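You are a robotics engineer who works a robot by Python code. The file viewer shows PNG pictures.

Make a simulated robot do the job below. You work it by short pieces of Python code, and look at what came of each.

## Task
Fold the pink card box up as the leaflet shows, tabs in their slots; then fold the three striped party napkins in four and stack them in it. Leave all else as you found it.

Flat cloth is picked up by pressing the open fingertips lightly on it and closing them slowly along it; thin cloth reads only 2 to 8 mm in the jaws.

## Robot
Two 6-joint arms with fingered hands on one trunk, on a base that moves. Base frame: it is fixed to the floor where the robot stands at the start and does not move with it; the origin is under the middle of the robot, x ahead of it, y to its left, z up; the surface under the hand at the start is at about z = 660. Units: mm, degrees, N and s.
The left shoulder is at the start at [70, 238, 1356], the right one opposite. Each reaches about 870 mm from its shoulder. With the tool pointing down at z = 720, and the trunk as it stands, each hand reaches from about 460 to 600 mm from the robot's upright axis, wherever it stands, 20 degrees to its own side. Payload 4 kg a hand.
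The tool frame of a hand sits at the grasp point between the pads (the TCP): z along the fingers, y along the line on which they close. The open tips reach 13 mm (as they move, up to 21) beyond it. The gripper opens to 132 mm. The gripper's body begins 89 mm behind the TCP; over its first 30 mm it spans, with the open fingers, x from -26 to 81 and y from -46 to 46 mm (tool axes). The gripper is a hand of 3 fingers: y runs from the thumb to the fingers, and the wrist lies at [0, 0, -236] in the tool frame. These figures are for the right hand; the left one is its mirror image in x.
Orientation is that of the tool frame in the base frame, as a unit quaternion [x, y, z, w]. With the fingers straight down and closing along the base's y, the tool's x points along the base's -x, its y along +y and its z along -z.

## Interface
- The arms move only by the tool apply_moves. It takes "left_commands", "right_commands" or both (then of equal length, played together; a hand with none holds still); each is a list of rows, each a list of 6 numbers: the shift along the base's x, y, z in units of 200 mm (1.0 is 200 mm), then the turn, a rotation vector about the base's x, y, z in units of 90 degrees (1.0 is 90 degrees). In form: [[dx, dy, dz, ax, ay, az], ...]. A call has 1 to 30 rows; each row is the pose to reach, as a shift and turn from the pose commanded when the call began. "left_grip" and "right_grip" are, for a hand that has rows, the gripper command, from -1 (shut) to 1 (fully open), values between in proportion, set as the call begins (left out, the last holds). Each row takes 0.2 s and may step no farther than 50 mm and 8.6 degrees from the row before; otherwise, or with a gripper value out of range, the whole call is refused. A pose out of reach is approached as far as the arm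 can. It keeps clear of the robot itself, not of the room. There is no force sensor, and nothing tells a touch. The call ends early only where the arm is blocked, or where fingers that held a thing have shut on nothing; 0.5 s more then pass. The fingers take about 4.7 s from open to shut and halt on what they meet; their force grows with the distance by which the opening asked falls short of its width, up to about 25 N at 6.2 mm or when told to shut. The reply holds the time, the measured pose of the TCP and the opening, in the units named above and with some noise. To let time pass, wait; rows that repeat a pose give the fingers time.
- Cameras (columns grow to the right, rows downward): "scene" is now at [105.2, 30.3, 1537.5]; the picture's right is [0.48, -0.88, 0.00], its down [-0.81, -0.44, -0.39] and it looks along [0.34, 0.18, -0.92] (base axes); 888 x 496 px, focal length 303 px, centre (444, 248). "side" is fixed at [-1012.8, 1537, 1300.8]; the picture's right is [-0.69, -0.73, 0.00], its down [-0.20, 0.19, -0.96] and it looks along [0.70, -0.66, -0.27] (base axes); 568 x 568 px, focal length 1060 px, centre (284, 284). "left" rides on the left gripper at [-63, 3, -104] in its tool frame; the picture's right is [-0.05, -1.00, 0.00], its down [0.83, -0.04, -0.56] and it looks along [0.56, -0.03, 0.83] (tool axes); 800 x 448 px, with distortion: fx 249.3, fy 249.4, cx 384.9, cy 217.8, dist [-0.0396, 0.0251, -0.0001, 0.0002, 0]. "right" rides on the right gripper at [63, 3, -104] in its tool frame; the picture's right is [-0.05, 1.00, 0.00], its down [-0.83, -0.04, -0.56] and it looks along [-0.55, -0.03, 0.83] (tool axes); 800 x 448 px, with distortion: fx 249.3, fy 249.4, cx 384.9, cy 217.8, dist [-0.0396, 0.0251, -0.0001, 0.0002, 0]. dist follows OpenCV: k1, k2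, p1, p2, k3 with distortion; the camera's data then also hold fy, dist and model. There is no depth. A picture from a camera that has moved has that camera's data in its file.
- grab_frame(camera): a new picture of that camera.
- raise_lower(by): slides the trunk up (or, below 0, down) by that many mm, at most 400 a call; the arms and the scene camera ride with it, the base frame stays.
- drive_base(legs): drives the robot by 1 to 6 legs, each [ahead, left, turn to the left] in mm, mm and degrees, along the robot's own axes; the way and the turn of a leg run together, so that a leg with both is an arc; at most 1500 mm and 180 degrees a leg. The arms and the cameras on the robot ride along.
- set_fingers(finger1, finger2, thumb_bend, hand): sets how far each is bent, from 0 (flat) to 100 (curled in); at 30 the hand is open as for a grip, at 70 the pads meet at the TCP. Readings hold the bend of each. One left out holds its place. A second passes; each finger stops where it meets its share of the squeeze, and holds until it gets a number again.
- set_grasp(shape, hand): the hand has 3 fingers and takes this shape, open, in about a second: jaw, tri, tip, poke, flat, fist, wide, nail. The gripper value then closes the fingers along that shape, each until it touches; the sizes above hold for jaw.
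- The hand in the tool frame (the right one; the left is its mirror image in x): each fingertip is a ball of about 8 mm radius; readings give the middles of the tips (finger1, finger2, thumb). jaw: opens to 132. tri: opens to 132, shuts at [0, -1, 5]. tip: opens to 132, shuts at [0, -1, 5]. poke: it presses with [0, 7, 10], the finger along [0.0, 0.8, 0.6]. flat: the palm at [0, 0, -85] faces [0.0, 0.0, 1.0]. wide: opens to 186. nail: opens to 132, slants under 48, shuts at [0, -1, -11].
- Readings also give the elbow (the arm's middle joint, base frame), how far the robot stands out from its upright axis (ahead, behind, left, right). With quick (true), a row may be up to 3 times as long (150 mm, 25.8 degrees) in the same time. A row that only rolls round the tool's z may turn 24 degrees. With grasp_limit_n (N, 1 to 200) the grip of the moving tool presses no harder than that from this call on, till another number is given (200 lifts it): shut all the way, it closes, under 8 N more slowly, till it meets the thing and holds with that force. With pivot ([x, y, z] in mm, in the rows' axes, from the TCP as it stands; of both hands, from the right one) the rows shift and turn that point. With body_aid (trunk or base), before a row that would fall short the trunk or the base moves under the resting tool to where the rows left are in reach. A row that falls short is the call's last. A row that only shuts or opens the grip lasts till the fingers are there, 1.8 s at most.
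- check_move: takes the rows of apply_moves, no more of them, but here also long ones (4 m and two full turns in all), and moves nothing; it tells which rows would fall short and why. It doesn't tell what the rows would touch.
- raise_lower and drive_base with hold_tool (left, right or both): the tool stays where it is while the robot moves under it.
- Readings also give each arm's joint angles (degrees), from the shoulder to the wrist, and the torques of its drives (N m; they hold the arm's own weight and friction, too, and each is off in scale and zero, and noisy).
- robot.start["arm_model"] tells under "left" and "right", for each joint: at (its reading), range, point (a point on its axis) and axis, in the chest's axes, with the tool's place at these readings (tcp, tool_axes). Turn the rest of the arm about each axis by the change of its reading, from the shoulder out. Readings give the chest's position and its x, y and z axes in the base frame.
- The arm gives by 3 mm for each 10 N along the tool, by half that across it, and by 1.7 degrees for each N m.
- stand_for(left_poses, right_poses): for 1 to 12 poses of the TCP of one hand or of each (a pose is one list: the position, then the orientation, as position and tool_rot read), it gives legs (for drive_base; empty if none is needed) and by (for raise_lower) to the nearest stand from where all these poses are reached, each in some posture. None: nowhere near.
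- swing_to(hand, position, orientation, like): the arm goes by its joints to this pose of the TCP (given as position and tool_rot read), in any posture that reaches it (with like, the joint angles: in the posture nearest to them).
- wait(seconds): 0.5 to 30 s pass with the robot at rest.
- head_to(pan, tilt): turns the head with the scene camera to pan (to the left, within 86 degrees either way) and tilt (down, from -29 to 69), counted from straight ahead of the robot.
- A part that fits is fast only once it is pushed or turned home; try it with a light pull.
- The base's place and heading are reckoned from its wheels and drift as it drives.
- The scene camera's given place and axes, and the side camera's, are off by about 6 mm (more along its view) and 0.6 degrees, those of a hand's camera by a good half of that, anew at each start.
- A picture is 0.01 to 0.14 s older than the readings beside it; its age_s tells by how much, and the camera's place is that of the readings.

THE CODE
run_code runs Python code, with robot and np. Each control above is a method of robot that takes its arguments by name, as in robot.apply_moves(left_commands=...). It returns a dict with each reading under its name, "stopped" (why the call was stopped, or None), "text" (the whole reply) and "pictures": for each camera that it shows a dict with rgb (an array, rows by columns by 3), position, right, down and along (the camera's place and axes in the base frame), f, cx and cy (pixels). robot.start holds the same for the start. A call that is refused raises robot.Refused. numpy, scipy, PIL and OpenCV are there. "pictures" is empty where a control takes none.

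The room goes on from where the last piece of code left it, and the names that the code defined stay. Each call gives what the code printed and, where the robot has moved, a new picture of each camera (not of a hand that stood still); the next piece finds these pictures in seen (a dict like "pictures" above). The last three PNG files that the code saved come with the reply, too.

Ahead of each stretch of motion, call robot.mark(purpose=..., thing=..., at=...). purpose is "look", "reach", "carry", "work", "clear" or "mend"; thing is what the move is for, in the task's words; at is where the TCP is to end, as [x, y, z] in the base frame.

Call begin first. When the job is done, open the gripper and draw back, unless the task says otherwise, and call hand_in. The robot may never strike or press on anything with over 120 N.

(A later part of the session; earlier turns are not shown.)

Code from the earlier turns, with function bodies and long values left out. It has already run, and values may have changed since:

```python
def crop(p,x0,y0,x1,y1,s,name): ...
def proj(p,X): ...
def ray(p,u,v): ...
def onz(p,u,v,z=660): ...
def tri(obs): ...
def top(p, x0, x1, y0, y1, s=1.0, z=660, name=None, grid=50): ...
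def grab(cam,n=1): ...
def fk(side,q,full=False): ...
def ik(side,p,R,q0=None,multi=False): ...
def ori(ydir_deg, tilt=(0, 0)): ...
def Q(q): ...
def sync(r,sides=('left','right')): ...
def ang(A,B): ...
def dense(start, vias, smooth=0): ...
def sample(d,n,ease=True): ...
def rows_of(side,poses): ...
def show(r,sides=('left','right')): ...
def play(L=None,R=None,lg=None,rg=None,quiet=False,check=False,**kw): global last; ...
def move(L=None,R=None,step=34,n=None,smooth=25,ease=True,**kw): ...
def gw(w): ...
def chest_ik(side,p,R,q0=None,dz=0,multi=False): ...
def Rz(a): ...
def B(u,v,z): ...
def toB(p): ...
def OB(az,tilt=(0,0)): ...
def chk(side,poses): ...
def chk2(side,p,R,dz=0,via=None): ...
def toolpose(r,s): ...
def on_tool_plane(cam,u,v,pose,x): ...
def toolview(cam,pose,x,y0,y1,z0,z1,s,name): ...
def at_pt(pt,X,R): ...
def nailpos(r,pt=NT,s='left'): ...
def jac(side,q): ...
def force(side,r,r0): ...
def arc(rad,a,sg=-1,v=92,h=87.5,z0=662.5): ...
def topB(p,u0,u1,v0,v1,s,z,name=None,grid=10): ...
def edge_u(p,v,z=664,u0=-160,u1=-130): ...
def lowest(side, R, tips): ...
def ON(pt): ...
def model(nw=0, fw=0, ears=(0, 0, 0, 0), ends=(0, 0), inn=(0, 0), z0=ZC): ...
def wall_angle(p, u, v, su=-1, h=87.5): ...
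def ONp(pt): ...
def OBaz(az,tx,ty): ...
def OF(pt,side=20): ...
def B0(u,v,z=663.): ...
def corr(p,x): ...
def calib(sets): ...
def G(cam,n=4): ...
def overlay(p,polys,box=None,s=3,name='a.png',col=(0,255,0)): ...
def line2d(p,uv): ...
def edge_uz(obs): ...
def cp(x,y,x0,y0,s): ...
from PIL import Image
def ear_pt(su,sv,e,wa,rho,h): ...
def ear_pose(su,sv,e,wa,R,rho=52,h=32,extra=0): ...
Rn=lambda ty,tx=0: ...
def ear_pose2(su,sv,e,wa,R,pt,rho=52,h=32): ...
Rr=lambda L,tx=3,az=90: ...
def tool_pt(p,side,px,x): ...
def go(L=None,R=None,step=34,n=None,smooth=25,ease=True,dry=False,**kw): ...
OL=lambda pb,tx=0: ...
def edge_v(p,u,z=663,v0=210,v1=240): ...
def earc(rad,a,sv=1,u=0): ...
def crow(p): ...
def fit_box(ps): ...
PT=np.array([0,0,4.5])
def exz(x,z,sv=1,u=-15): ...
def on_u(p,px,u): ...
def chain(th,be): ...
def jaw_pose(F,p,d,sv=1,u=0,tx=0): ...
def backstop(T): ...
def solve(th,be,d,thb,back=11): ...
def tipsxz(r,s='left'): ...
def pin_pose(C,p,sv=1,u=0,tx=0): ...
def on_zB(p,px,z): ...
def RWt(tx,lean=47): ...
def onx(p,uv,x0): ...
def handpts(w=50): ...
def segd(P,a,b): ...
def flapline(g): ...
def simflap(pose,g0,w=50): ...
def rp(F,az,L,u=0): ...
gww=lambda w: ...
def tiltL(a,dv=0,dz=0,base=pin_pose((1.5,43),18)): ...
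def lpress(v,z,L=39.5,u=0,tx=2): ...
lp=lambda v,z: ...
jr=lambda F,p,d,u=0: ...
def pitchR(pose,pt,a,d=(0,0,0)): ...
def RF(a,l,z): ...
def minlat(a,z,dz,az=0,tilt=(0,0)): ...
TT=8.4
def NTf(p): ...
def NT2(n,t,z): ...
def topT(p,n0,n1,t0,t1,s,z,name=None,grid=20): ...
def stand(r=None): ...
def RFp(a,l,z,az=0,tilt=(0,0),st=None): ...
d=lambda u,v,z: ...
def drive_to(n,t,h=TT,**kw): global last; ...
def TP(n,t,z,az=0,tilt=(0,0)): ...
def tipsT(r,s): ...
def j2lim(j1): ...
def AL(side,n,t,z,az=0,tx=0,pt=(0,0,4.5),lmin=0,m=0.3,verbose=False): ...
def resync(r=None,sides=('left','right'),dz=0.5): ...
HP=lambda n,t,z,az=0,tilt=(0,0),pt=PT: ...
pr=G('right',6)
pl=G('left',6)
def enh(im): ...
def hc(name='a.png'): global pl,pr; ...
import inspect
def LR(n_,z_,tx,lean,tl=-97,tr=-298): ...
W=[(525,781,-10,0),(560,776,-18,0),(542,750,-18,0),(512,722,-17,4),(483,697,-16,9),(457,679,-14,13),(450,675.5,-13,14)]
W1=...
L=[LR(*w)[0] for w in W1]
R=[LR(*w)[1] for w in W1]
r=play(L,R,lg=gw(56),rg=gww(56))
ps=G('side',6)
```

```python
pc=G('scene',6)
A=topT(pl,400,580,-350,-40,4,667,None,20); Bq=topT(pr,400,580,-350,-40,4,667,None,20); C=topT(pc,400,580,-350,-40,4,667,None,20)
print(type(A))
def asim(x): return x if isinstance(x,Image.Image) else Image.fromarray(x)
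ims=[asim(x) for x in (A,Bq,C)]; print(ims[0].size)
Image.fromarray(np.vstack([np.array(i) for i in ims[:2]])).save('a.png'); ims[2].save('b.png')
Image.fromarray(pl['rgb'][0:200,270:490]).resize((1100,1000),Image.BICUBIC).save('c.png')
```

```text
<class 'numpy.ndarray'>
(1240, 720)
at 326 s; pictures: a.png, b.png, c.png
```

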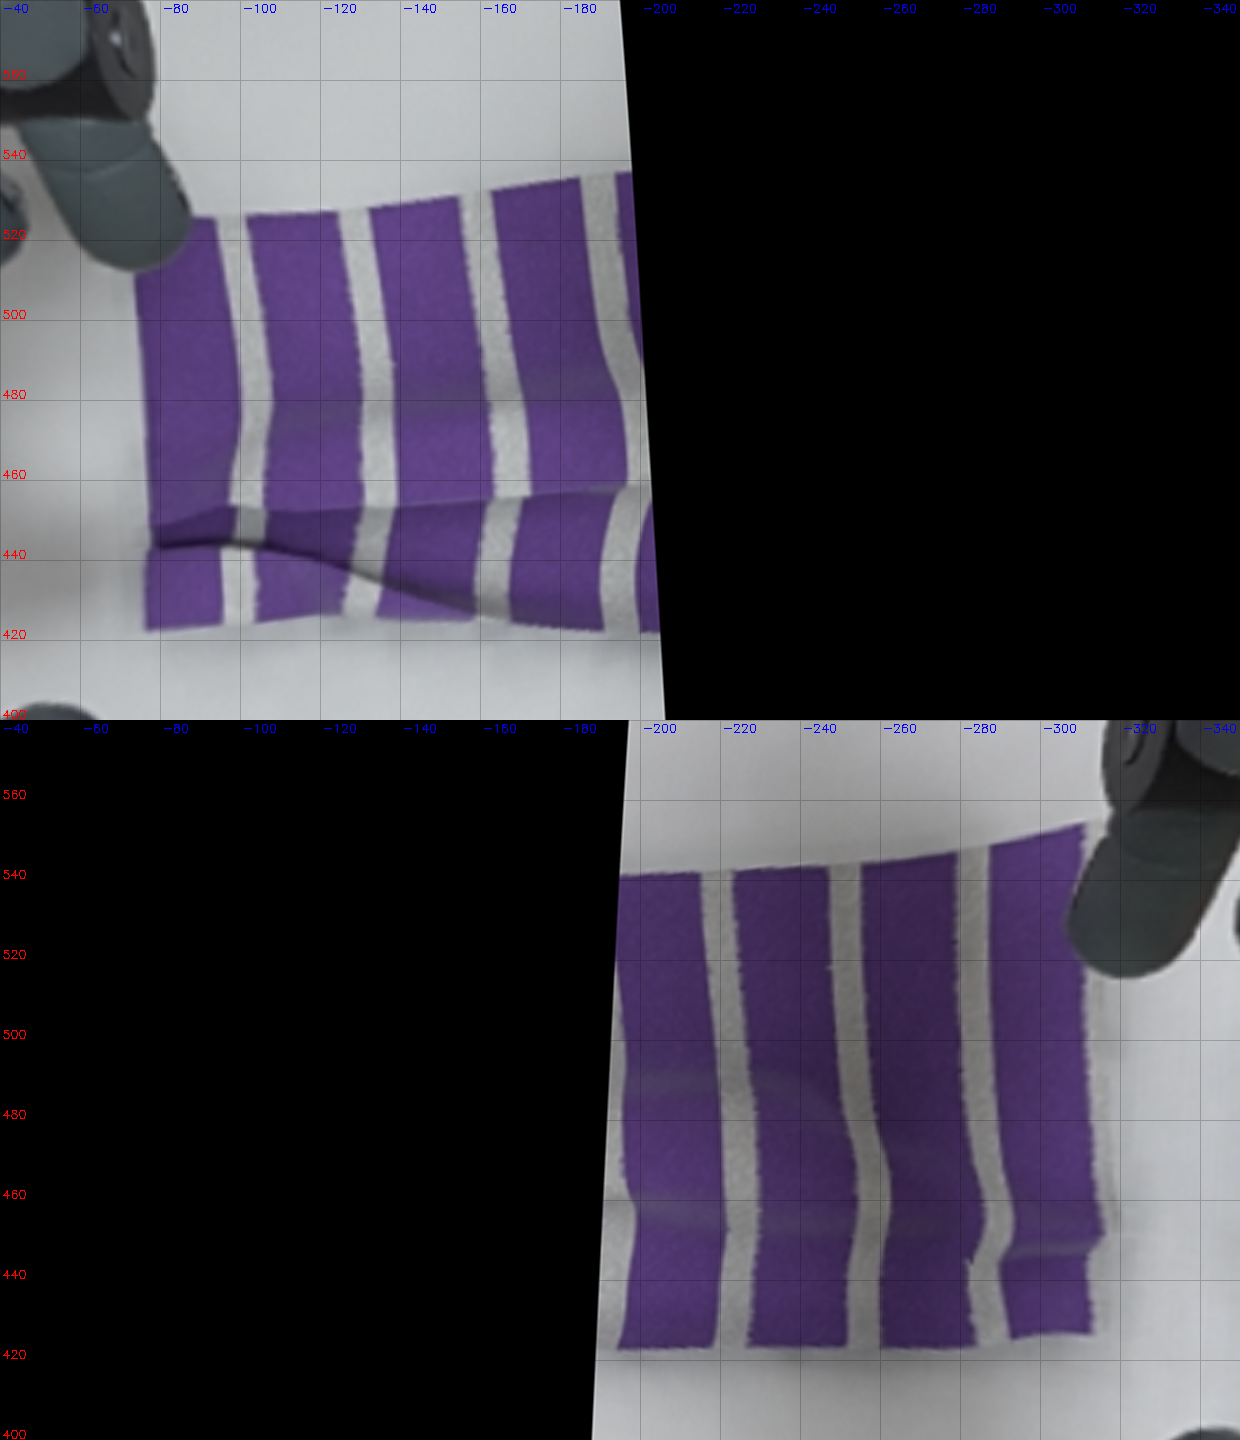

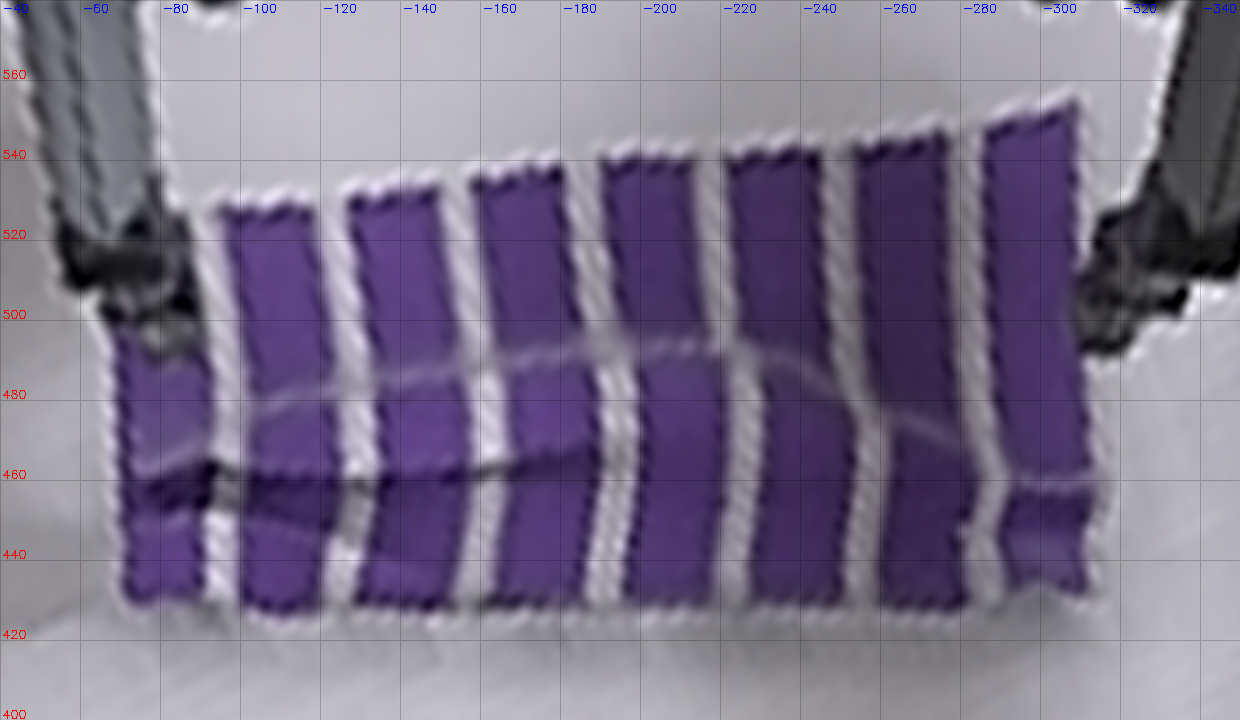

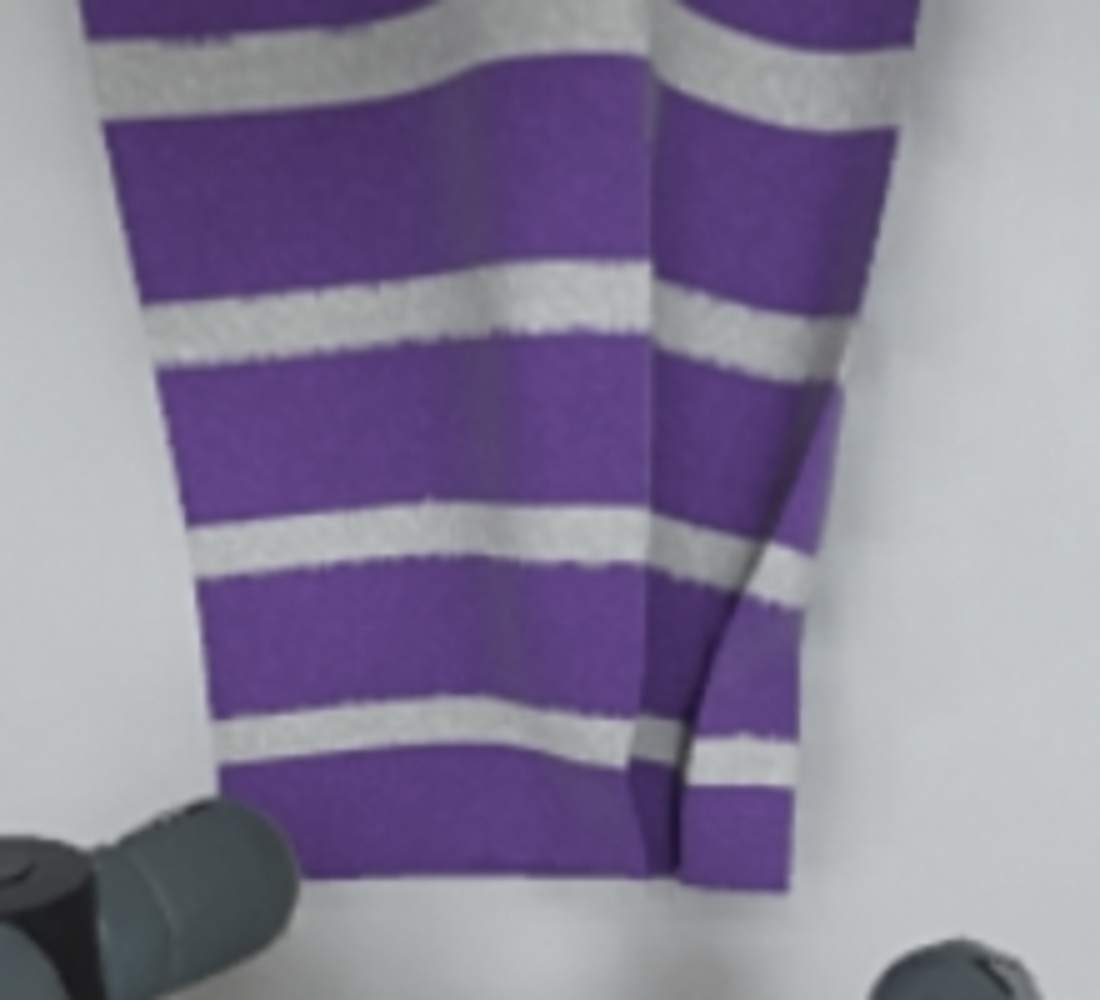

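```python
pr=G('right',10); ps=G('side',10)
x=pr['rgb'][130:200,330:500].astype(float)
x=np.clip((x-90)*3.0,0,255).astype(np.uint8)
Image.fromarray(x).resize((1530,630),Image.BICUBIC).save('a.png')
Image.fromarray(ps['rgb'][255:310,305:410]).resize((1470,770),Image.BICUBIC).save('b.png')
x=topT(pr,400,580,-350,-270,7,664,None,0) if False else None
```

```text
at 326 s; pictures: a.png, b.png
```

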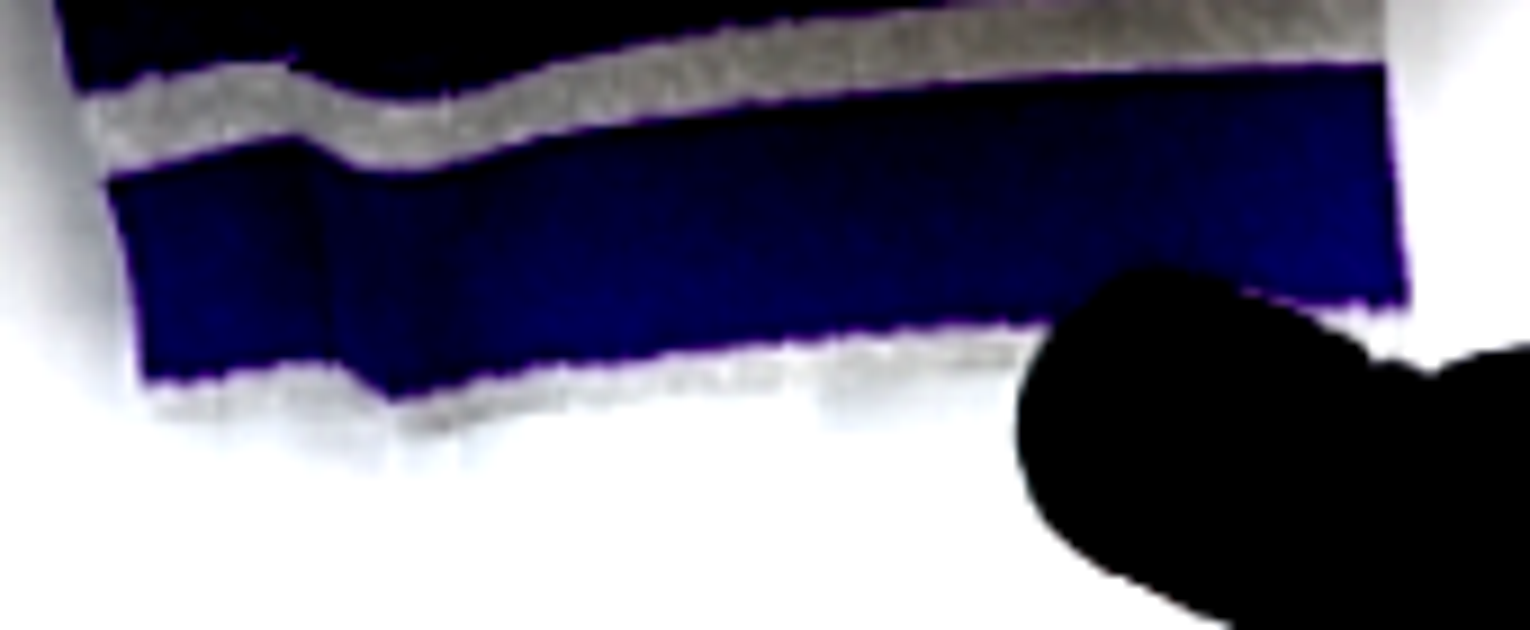

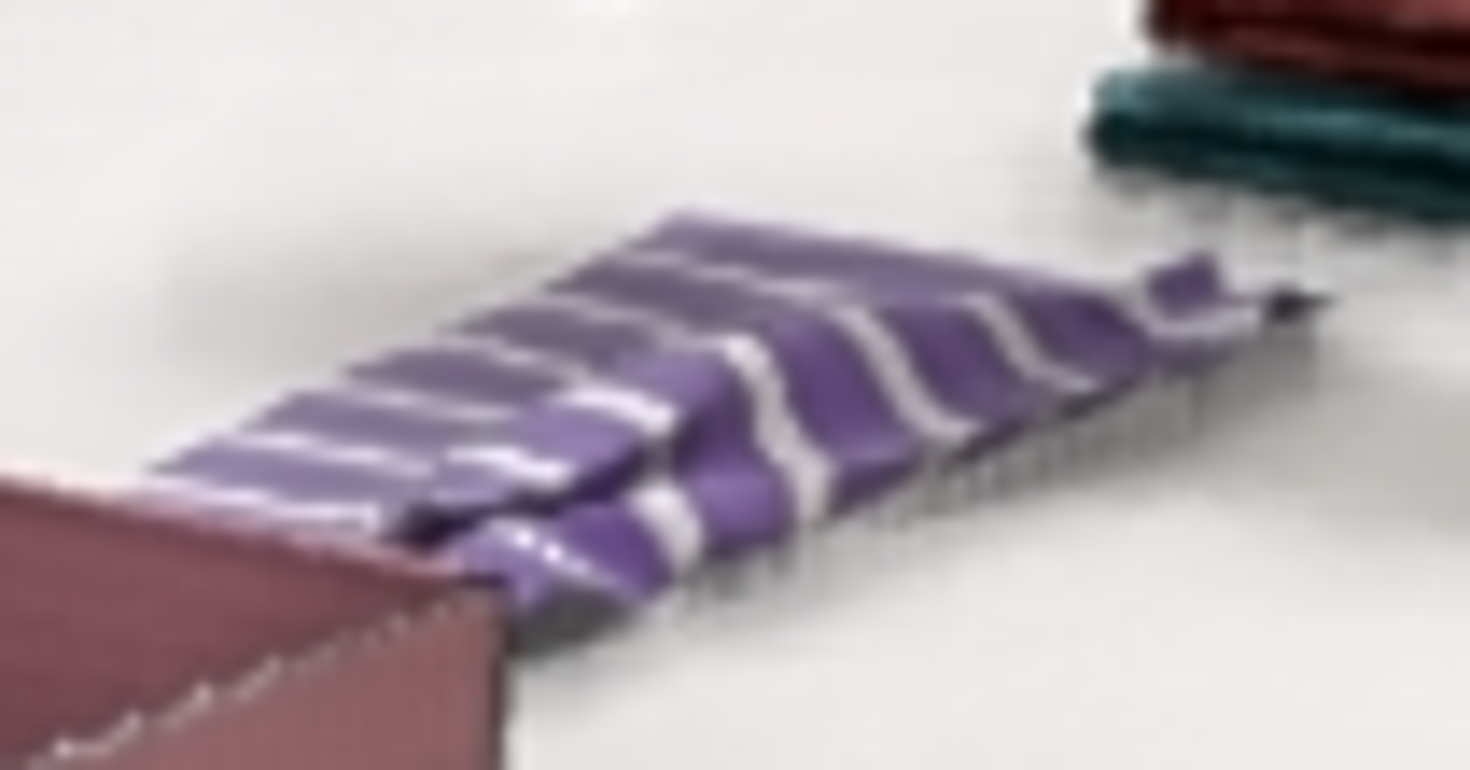

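```python
def rayT(p,u,v):
    d=np.array(p['along'])+np.array(p['right'])*(u-p['cx'])/p['f']+np.array(p['down'])*(v-p['cy'])/p['f']
    o=np.array(p['position']); M=Rz(-TT); return M@o, M@d
def on_t(p,u,v,t):
    o,d=rayT(p,u,v); return (o+d*(t-o[1])/d[1]).round(1)
def on_n(p,u,v,n):
    o,d=rayT(p,u,v); return (o+d*(n-o[0])/d[0]).round(1)
z2=lambda x,y:(270+x/6-0.42,170+y/6-0.42)
for nm,(x,y),t in [('nearL',(400,682),-75),('farL',(337,680),-75),('nearR',(716,613),-314),('topL',(332,482),-75),('topR',(712,362),-314)]:
    print(nm,on_t(ps,*z2(x,y),t))
for x,y in [(400,682),(445,674),(495,678),(545,668),(590,655),(635,635),(642,622),(665,617),(716,613)]:
    print((x,y),on_n(ps,*z2(x,y),455),on_n(ps,*z2(x,y),480))
# present top layer
z3=lambda x,y:(305+x/14-0.46,255+y/14-0.46)
print('R corner top',on_t(ps,*z3(685,210),-311),'R fold',on_t(ps,*z3(1335,300),-311),'R ridge',on_t(ps,*z3(1210,255),-311),'mid ridge',on_t(ps,*z3(735,338),-190),'mid fold',on_t(ps,*z3(810,520),-190))
```

```text
nearL [440.3 -75.  700.5]
farL [467.2 -75.  696.7]
nearR [ 461.  -314.   670.4]
topL [469.9 -75.  767.8]
topR [ 465.3 -314.   767.5]
(400, 682) [455.  -96.1 693.3] [ 480. -132.  681.]
(445, 674) [ 455.  -124.   689.9] [ 480.  -160.5  677.6]
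(495, 678) [ 455.  -155.8  681.3] [ 480.  -192.9  668.8]
(545, 668) [ 455.  -188.2  677.8] [ 480.  -226.   665.2]
(590, 655) [ 455.  -218.   676.1] [ 480.  -256.4  663.5]
(635, 635) [ 455.  -248.2  677.1] [ 480.  -287.2  664.5]
(642, 622) [ 455.  -252.9  681.1] [ 480.  -291.9  668.6]
(665, 617) [ 455.  -268.7  679.6] [ 480.  -308.1  667. ]
(716, 613) [ 455.  -304.4  673.4] [ 480.  -344.6  660.7]
R corner top [ 556.1 -311.   661. ] R fold [ 429.7 -311.   666.2] R ridge [ 453.6 -311.   669.9] mid ridge [ 465.1 -190.   680.8] mid fold [ 450.5 -190.   653.7]
at 326 s; pictures: none, as the robot has not moved
```

```python
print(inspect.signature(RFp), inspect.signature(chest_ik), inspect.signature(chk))
x,y,h=stand(); print(NTf([x,y]),h)
def RP(ahead,lat,z,az=0,tilt=(0,0),pt=PT):
    x,y,h=stand(); M=Rz(h)
    return at_pt(pt,np.array([x,y,0])+M@np.array([ahead,lat,z]),M@ori(az,tilt))
def ikq(side,pose):
    e,q=chest_ik(side,*pose,multi=True); return '%4.0f %s j2m %.0f'%(e,q.round(),q[1]-j2lim(q[0]))
for a in (540,570,600,620):
    for lat in (-115,-160,-250):
        print(a,lat,' | '.join(ikq('right',RP(a,lat,z,90)) for z in (671,855)))
print([j['range'] for j in robot.start['arm_model']['right']['joints']] if 'joints' in robot.start['arm_model']['right'] else robot.start['arm_model']['right'].keys())
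```

```text
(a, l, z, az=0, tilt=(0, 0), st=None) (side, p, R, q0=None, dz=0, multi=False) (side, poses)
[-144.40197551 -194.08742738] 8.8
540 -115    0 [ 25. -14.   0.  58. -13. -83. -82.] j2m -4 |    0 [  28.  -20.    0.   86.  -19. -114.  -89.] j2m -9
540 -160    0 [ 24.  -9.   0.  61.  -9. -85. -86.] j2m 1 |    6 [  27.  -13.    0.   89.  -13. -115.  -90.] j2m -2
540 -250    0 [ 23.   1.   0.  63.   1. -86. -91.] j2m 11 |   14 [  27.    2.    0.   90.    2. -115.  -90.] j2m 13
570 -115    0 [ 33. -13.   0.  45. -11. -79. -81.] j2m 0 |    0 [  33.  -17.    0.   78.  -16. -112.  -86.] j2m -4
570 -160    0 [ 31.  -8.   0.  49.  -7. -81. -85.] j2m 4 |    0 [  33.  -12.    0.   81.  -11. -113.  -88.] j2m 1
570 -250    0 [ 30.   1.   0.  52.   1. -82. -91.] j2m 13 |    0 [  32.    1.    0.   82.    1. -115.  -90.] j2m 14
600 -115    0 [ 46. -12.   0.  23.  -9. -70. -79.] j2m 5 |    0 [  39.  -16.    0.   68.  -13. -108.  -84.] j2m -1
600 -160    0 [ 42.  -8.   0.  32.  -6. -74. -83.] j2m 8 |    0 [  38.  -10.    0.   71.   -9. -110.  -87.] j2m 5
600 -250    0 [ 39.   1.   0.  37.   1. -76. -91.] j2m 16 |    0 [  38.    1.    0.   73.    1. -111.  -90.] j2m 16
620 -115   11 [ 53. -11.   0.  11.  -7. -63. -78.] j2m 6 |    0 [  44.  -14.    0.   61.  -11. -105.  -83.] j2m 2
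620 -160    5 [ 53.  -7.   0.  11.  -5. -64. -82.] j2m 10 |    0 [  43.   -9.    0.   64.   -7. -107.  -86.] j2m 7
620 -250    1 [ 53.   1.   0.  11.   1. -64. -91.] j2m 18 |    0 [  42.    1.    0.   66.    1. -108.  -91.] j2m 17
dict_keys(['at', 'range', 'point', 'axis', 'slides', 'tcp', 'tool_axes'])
at 326 s; pictures: none, as the robot has not moved
```

```python
robot.mark(purpose='reach',thing='purple striped napkin: second fold',at=list(map(float,NT2(482,-194,676))))
r=drive_to(-108,-44); resync()
pr=G('right',6); ps=G('side',8); pc=G('scene',6)
Image.fromarray(pr['rgb'][0:260,220:560]).resize((1360,1040),Image.BICUBIC).save('a.png')
Image.fromarray(topT(pr,400,580,-350,-40,4,664,None,20)).save('b.png')
Image.fromarray(topT(pc,400,580,-350,-40,4,664,None,20)).save('c.png')
```

```text
leg [36.9, 150.0, -0.4] now [-104.7  -39.1] 8.5 None
left [487.2, 123.5, 777.4] err [-2.5 -4.6 -0.1] 0.6deg w 55.6 q [38.2, -13.3, 0.0, 55.7, -4.9, -93.2, 7.9] tq [17.94, -3.87, 0.46, 4.23, 0.07, -0.07, -0.01] tips [[-11.3, 35.8, 6.0], [12.2, 35.8, 6.3], [0.4, -37.0, 4.6]]
right [516.4, -76.3, 779.4] err [-1.7 -4.6  1.9] 0.6deg w 55.6 q [37.9, -11.7, 0.0, 57.0, -3.2, -94.4, 7.1] tq [13.39, -3.18, -0.15, 6.29, 0.11, -0.02, -0.03] tips [[12.2, 36.2, 4.9], [-11.8, 36.3, 4.5], [0.4, -37.0, 4.3]]
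chest [-93.2, -57.6, 1245.6] t 328.5
at 328 s; pictures: scene, right, left, side, a.png, b.png, c.png
```

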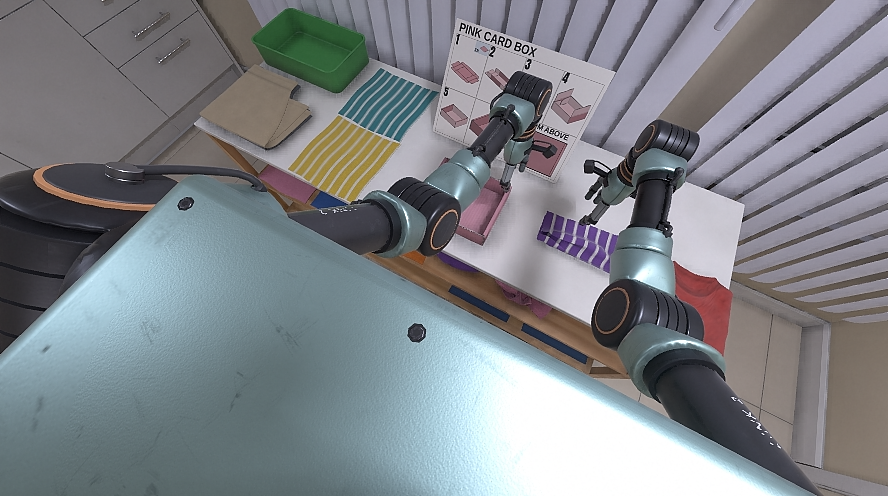

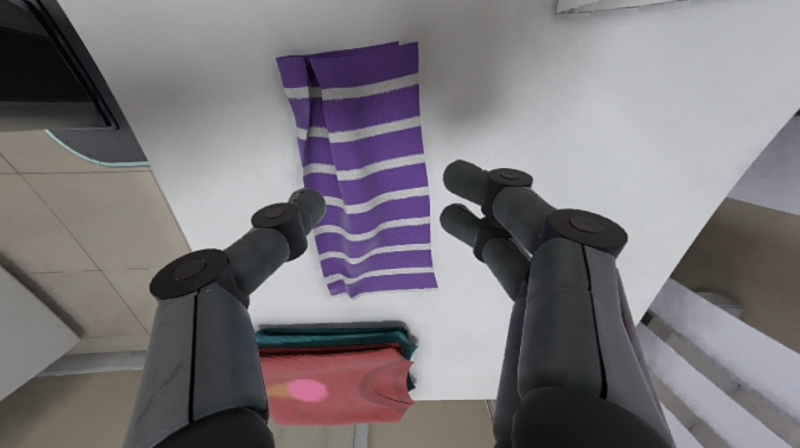

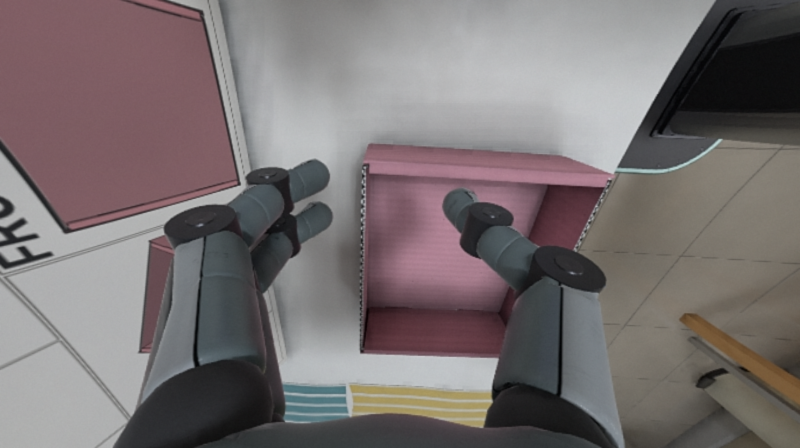

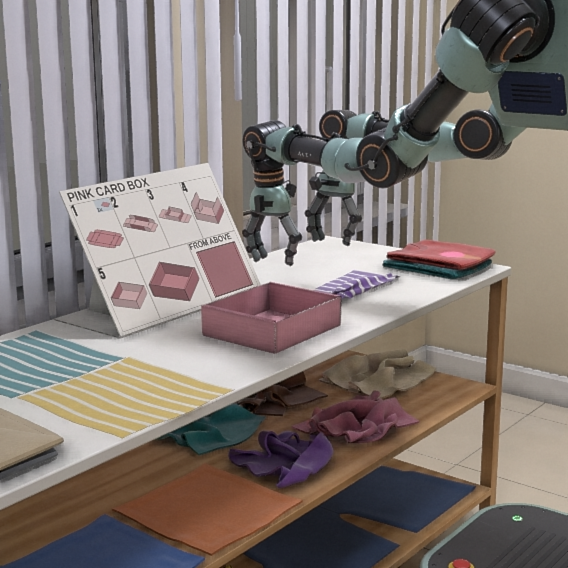

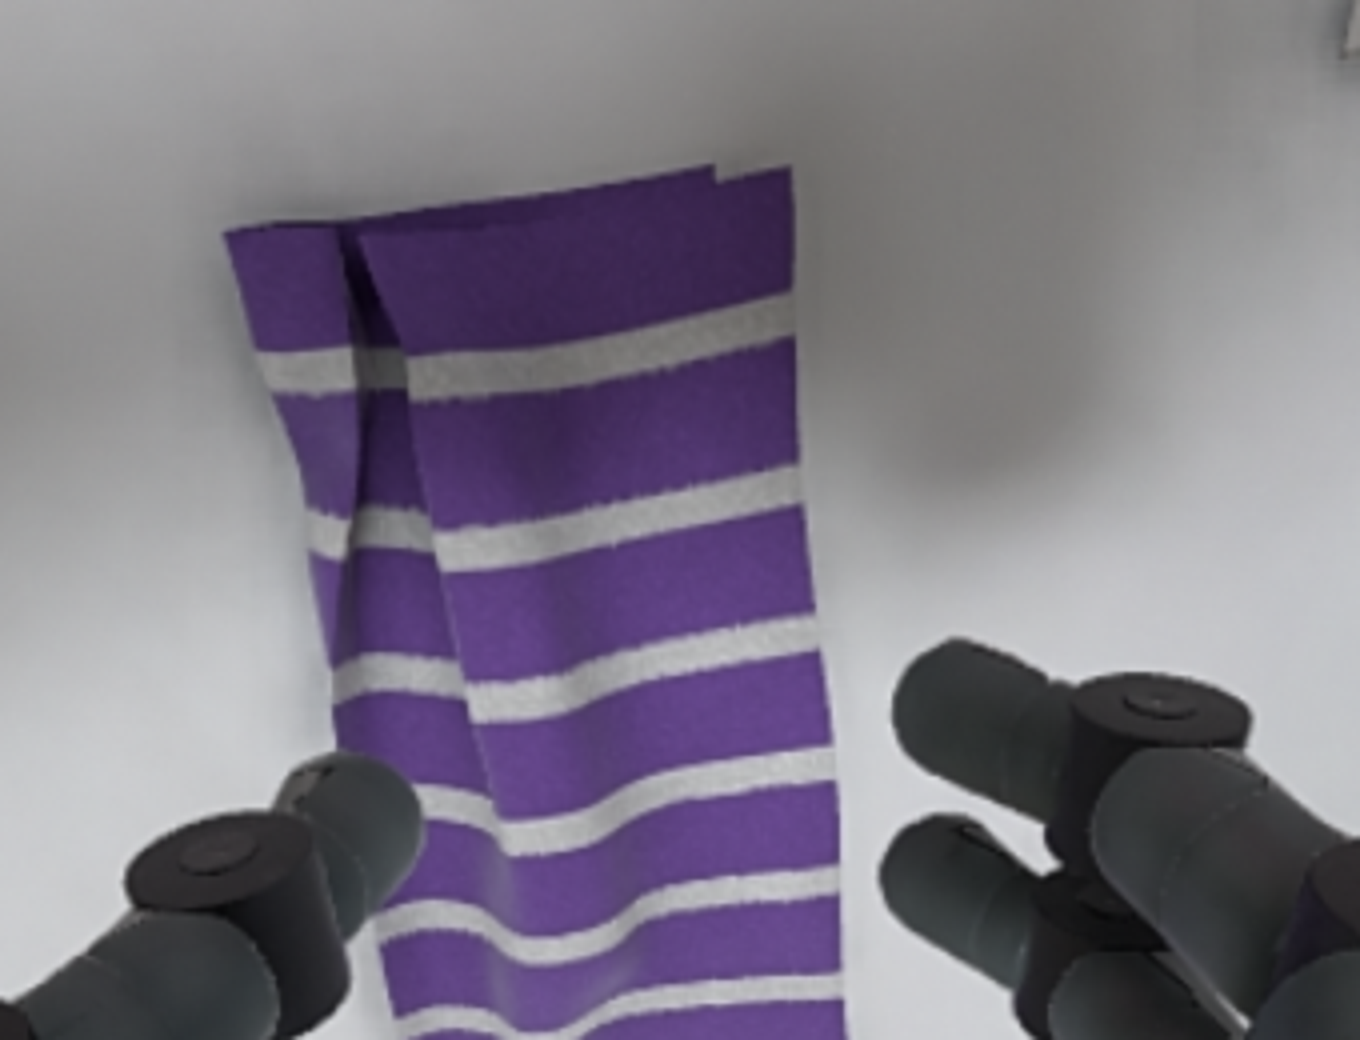

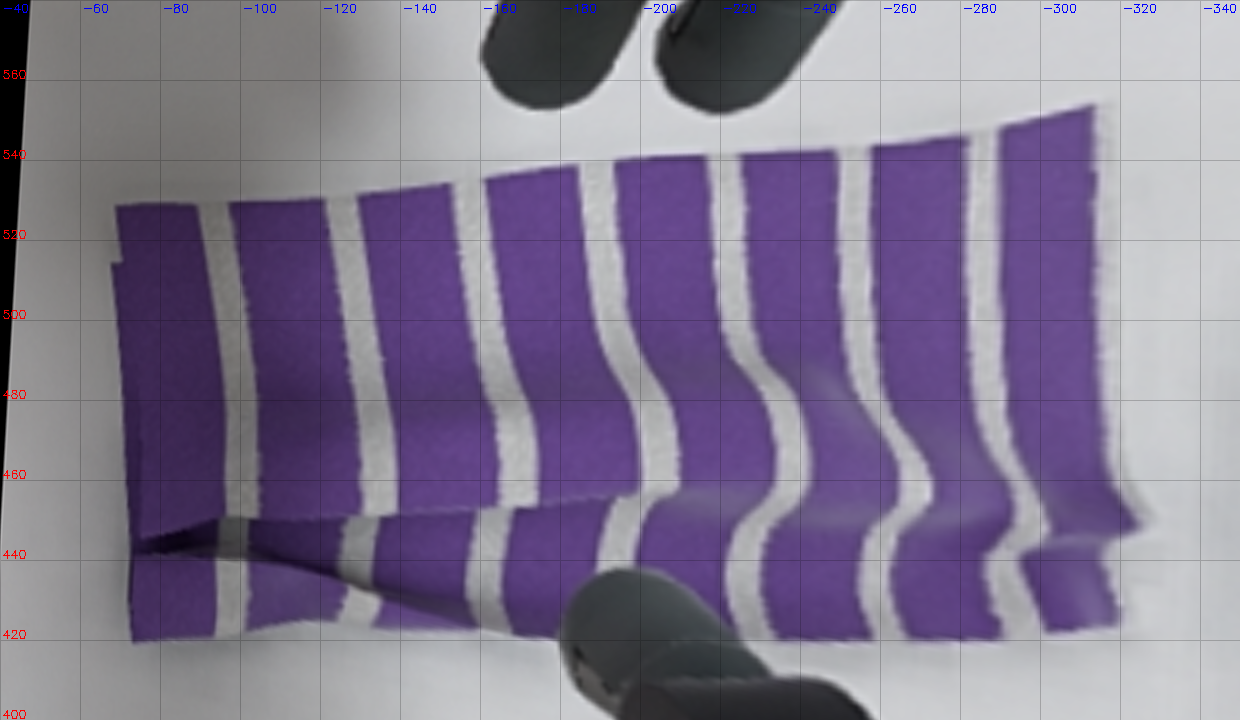

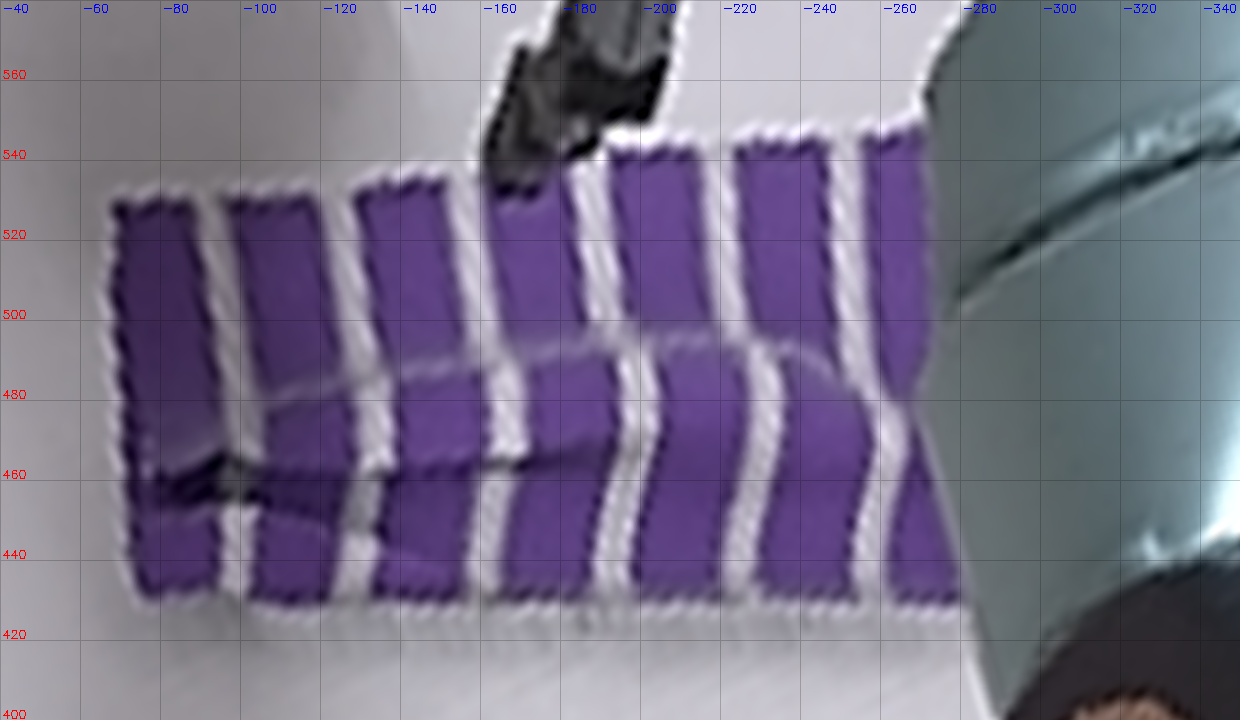

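```python
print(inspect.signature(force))
Rr=[HP(498,-175,745,60,(0,-2)),HP(497,-192,705,94),HP(497,-192,683,94)]
robot.mark(purpose='reach',thing='purple striped napkin: second fold',at=list(map(float,Rr[-1][0])))
r=go(R=Rr,n=17,smooth=20,rg=gww(66))
r0=r; print(tipsT(r,'right'))
pr=G('right',4); ps=G('side',6)
Image.fromarray(pr['rgb'][0:330,100:700]).resize((1500,825),Image.BICUBIC).save('a.png')
Image.fromarray(topT(pr,400,580,-350,-40,4,665,None,20)).save('b.png')
```

```text
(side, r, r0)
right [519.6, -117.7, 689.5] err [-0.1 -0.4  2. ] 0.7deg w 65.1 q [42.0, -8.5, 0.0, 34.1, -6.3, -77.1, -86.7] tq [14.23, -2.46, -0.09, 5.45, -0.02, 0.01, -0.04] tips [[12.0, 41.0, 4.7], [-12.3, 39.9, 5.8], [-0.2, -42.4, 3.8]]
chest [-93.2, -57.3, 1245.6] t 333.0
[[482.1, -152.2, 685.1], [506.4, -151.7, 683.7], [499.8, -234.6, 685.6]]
at 333 s; pictures: scene, right, side, a.png, b.png
```

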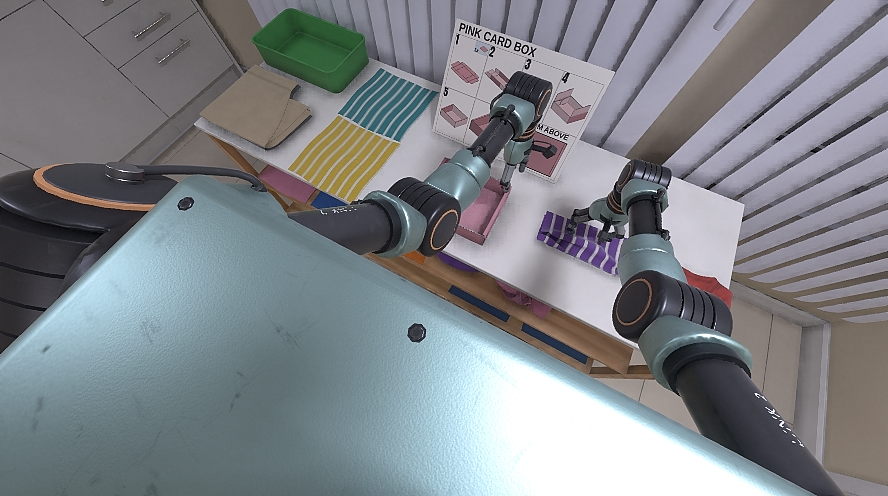

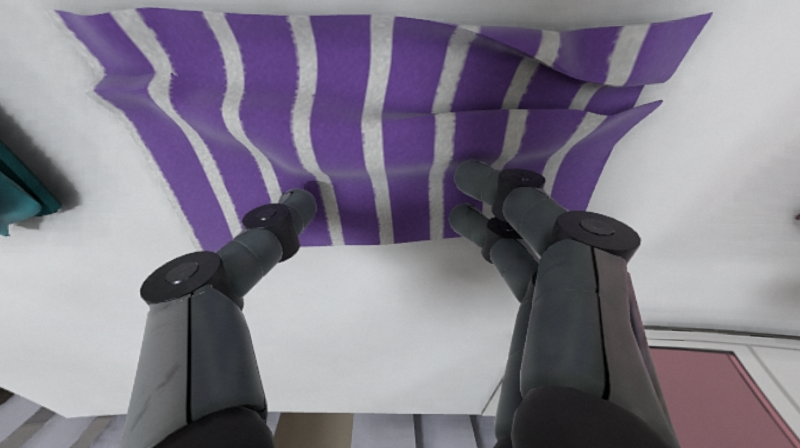

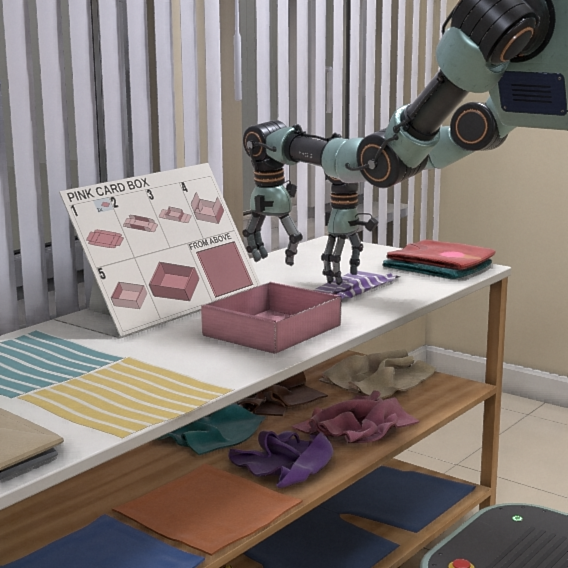

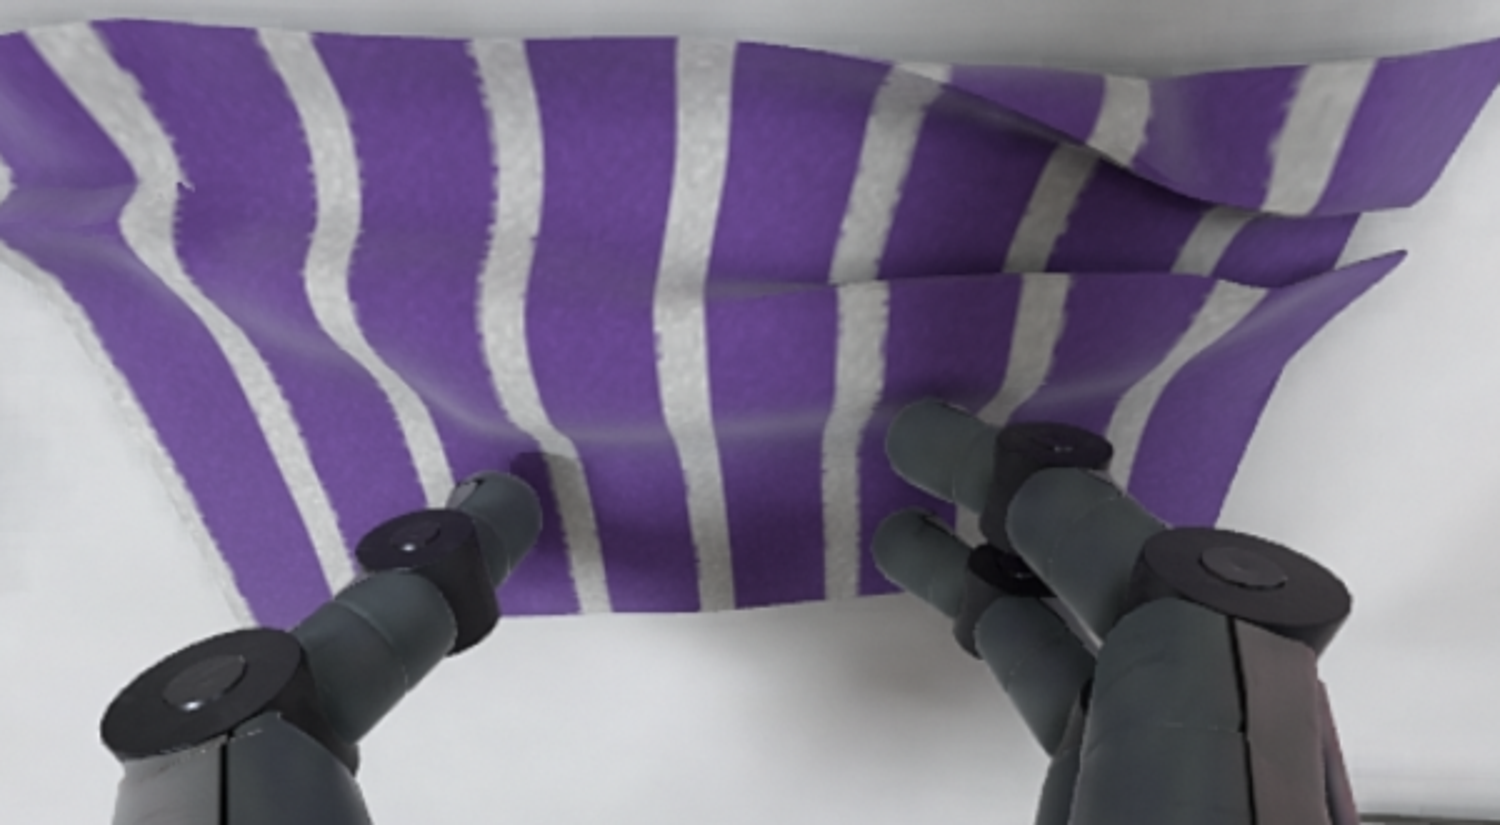

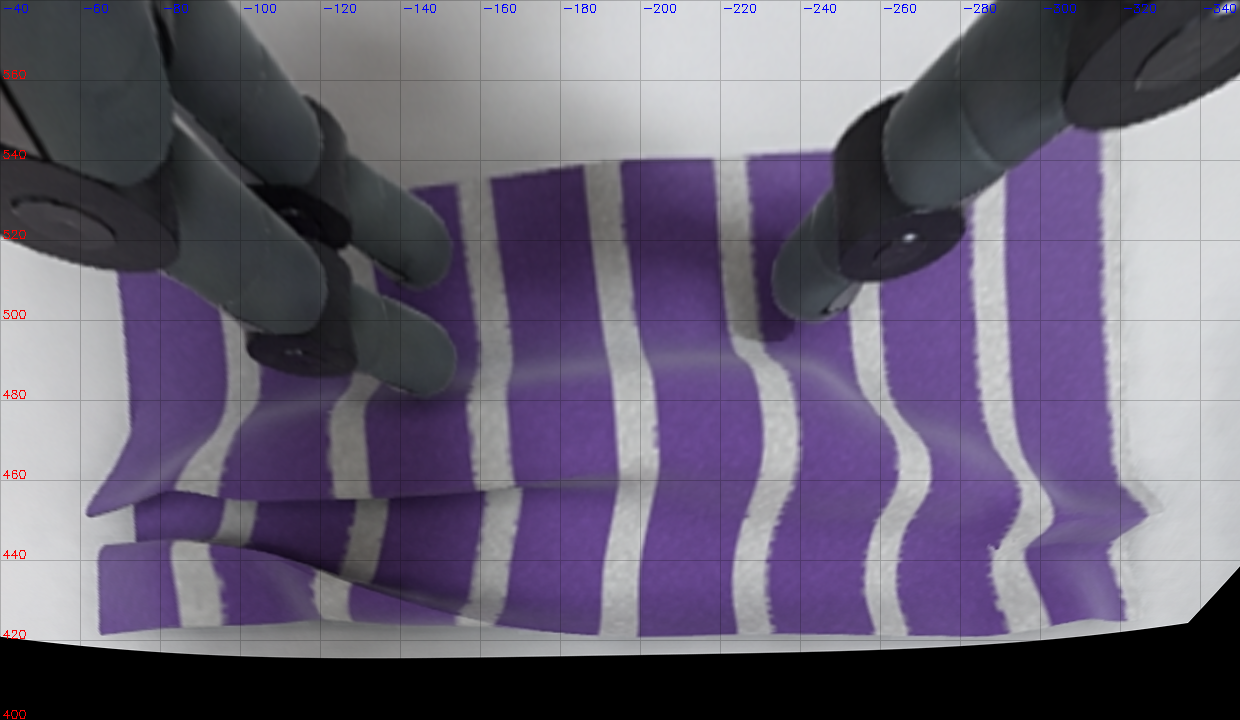

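```python
Rr=[HP(500,-192,676,94),HP(500,-192,672,94),HP(499,-192,670.5,94),HP(495,-192,670.2,94),HP(491,-192,670,94),HP(490,-192,669.8,94)]
robot.mark(purpose='work',thing='purple striped napkin: second fold',at=list(map(float,Rr[-1][0])))
r=play(R=Rr)
print(tipsT(r,'right'), force('right',r,r0))
pr=G('right',4); ps=G('side',6)
Image.fromarray(pr['rgb'][0:330,0:800]).resize((1600,660),Image.BICUBIC).save('a.png')
Image.fromarray(topT(pr,400,580,-350,-40,4,665,None,20)).save('b.png')
pc=G('scene',6); Image.fromarray(topT(pc,400,580,-350,-40,4,664,None,20)).save('c.png')
```

```text
right [512.6, -118.2, 677.1] err [-0.2  0.2  2.8] 0.7deg w 65.1 q [41.1, -8.5, 0.0, 33.4, -6.4, -75.4, -86.6] tq [14.48, -2.71, -0.1, 5.57, -0.09, 0.05, 0.01] tips [[12.0, 41.0, 4.7], [-12.3, 39.9, 5.8], [-0.2, -42.4, 3.8]]
chest [-93.4, -57.4, 1245.6] t 334.5
[[475.0, -151.7, 672.7], [499.3, -151.2, 671.3], [492.9, -234.1, 673.2]] [-0.1 -0.3 -0.3]
at 335 s; pictures: scene, right, side, a.png, b.png, c.png
```

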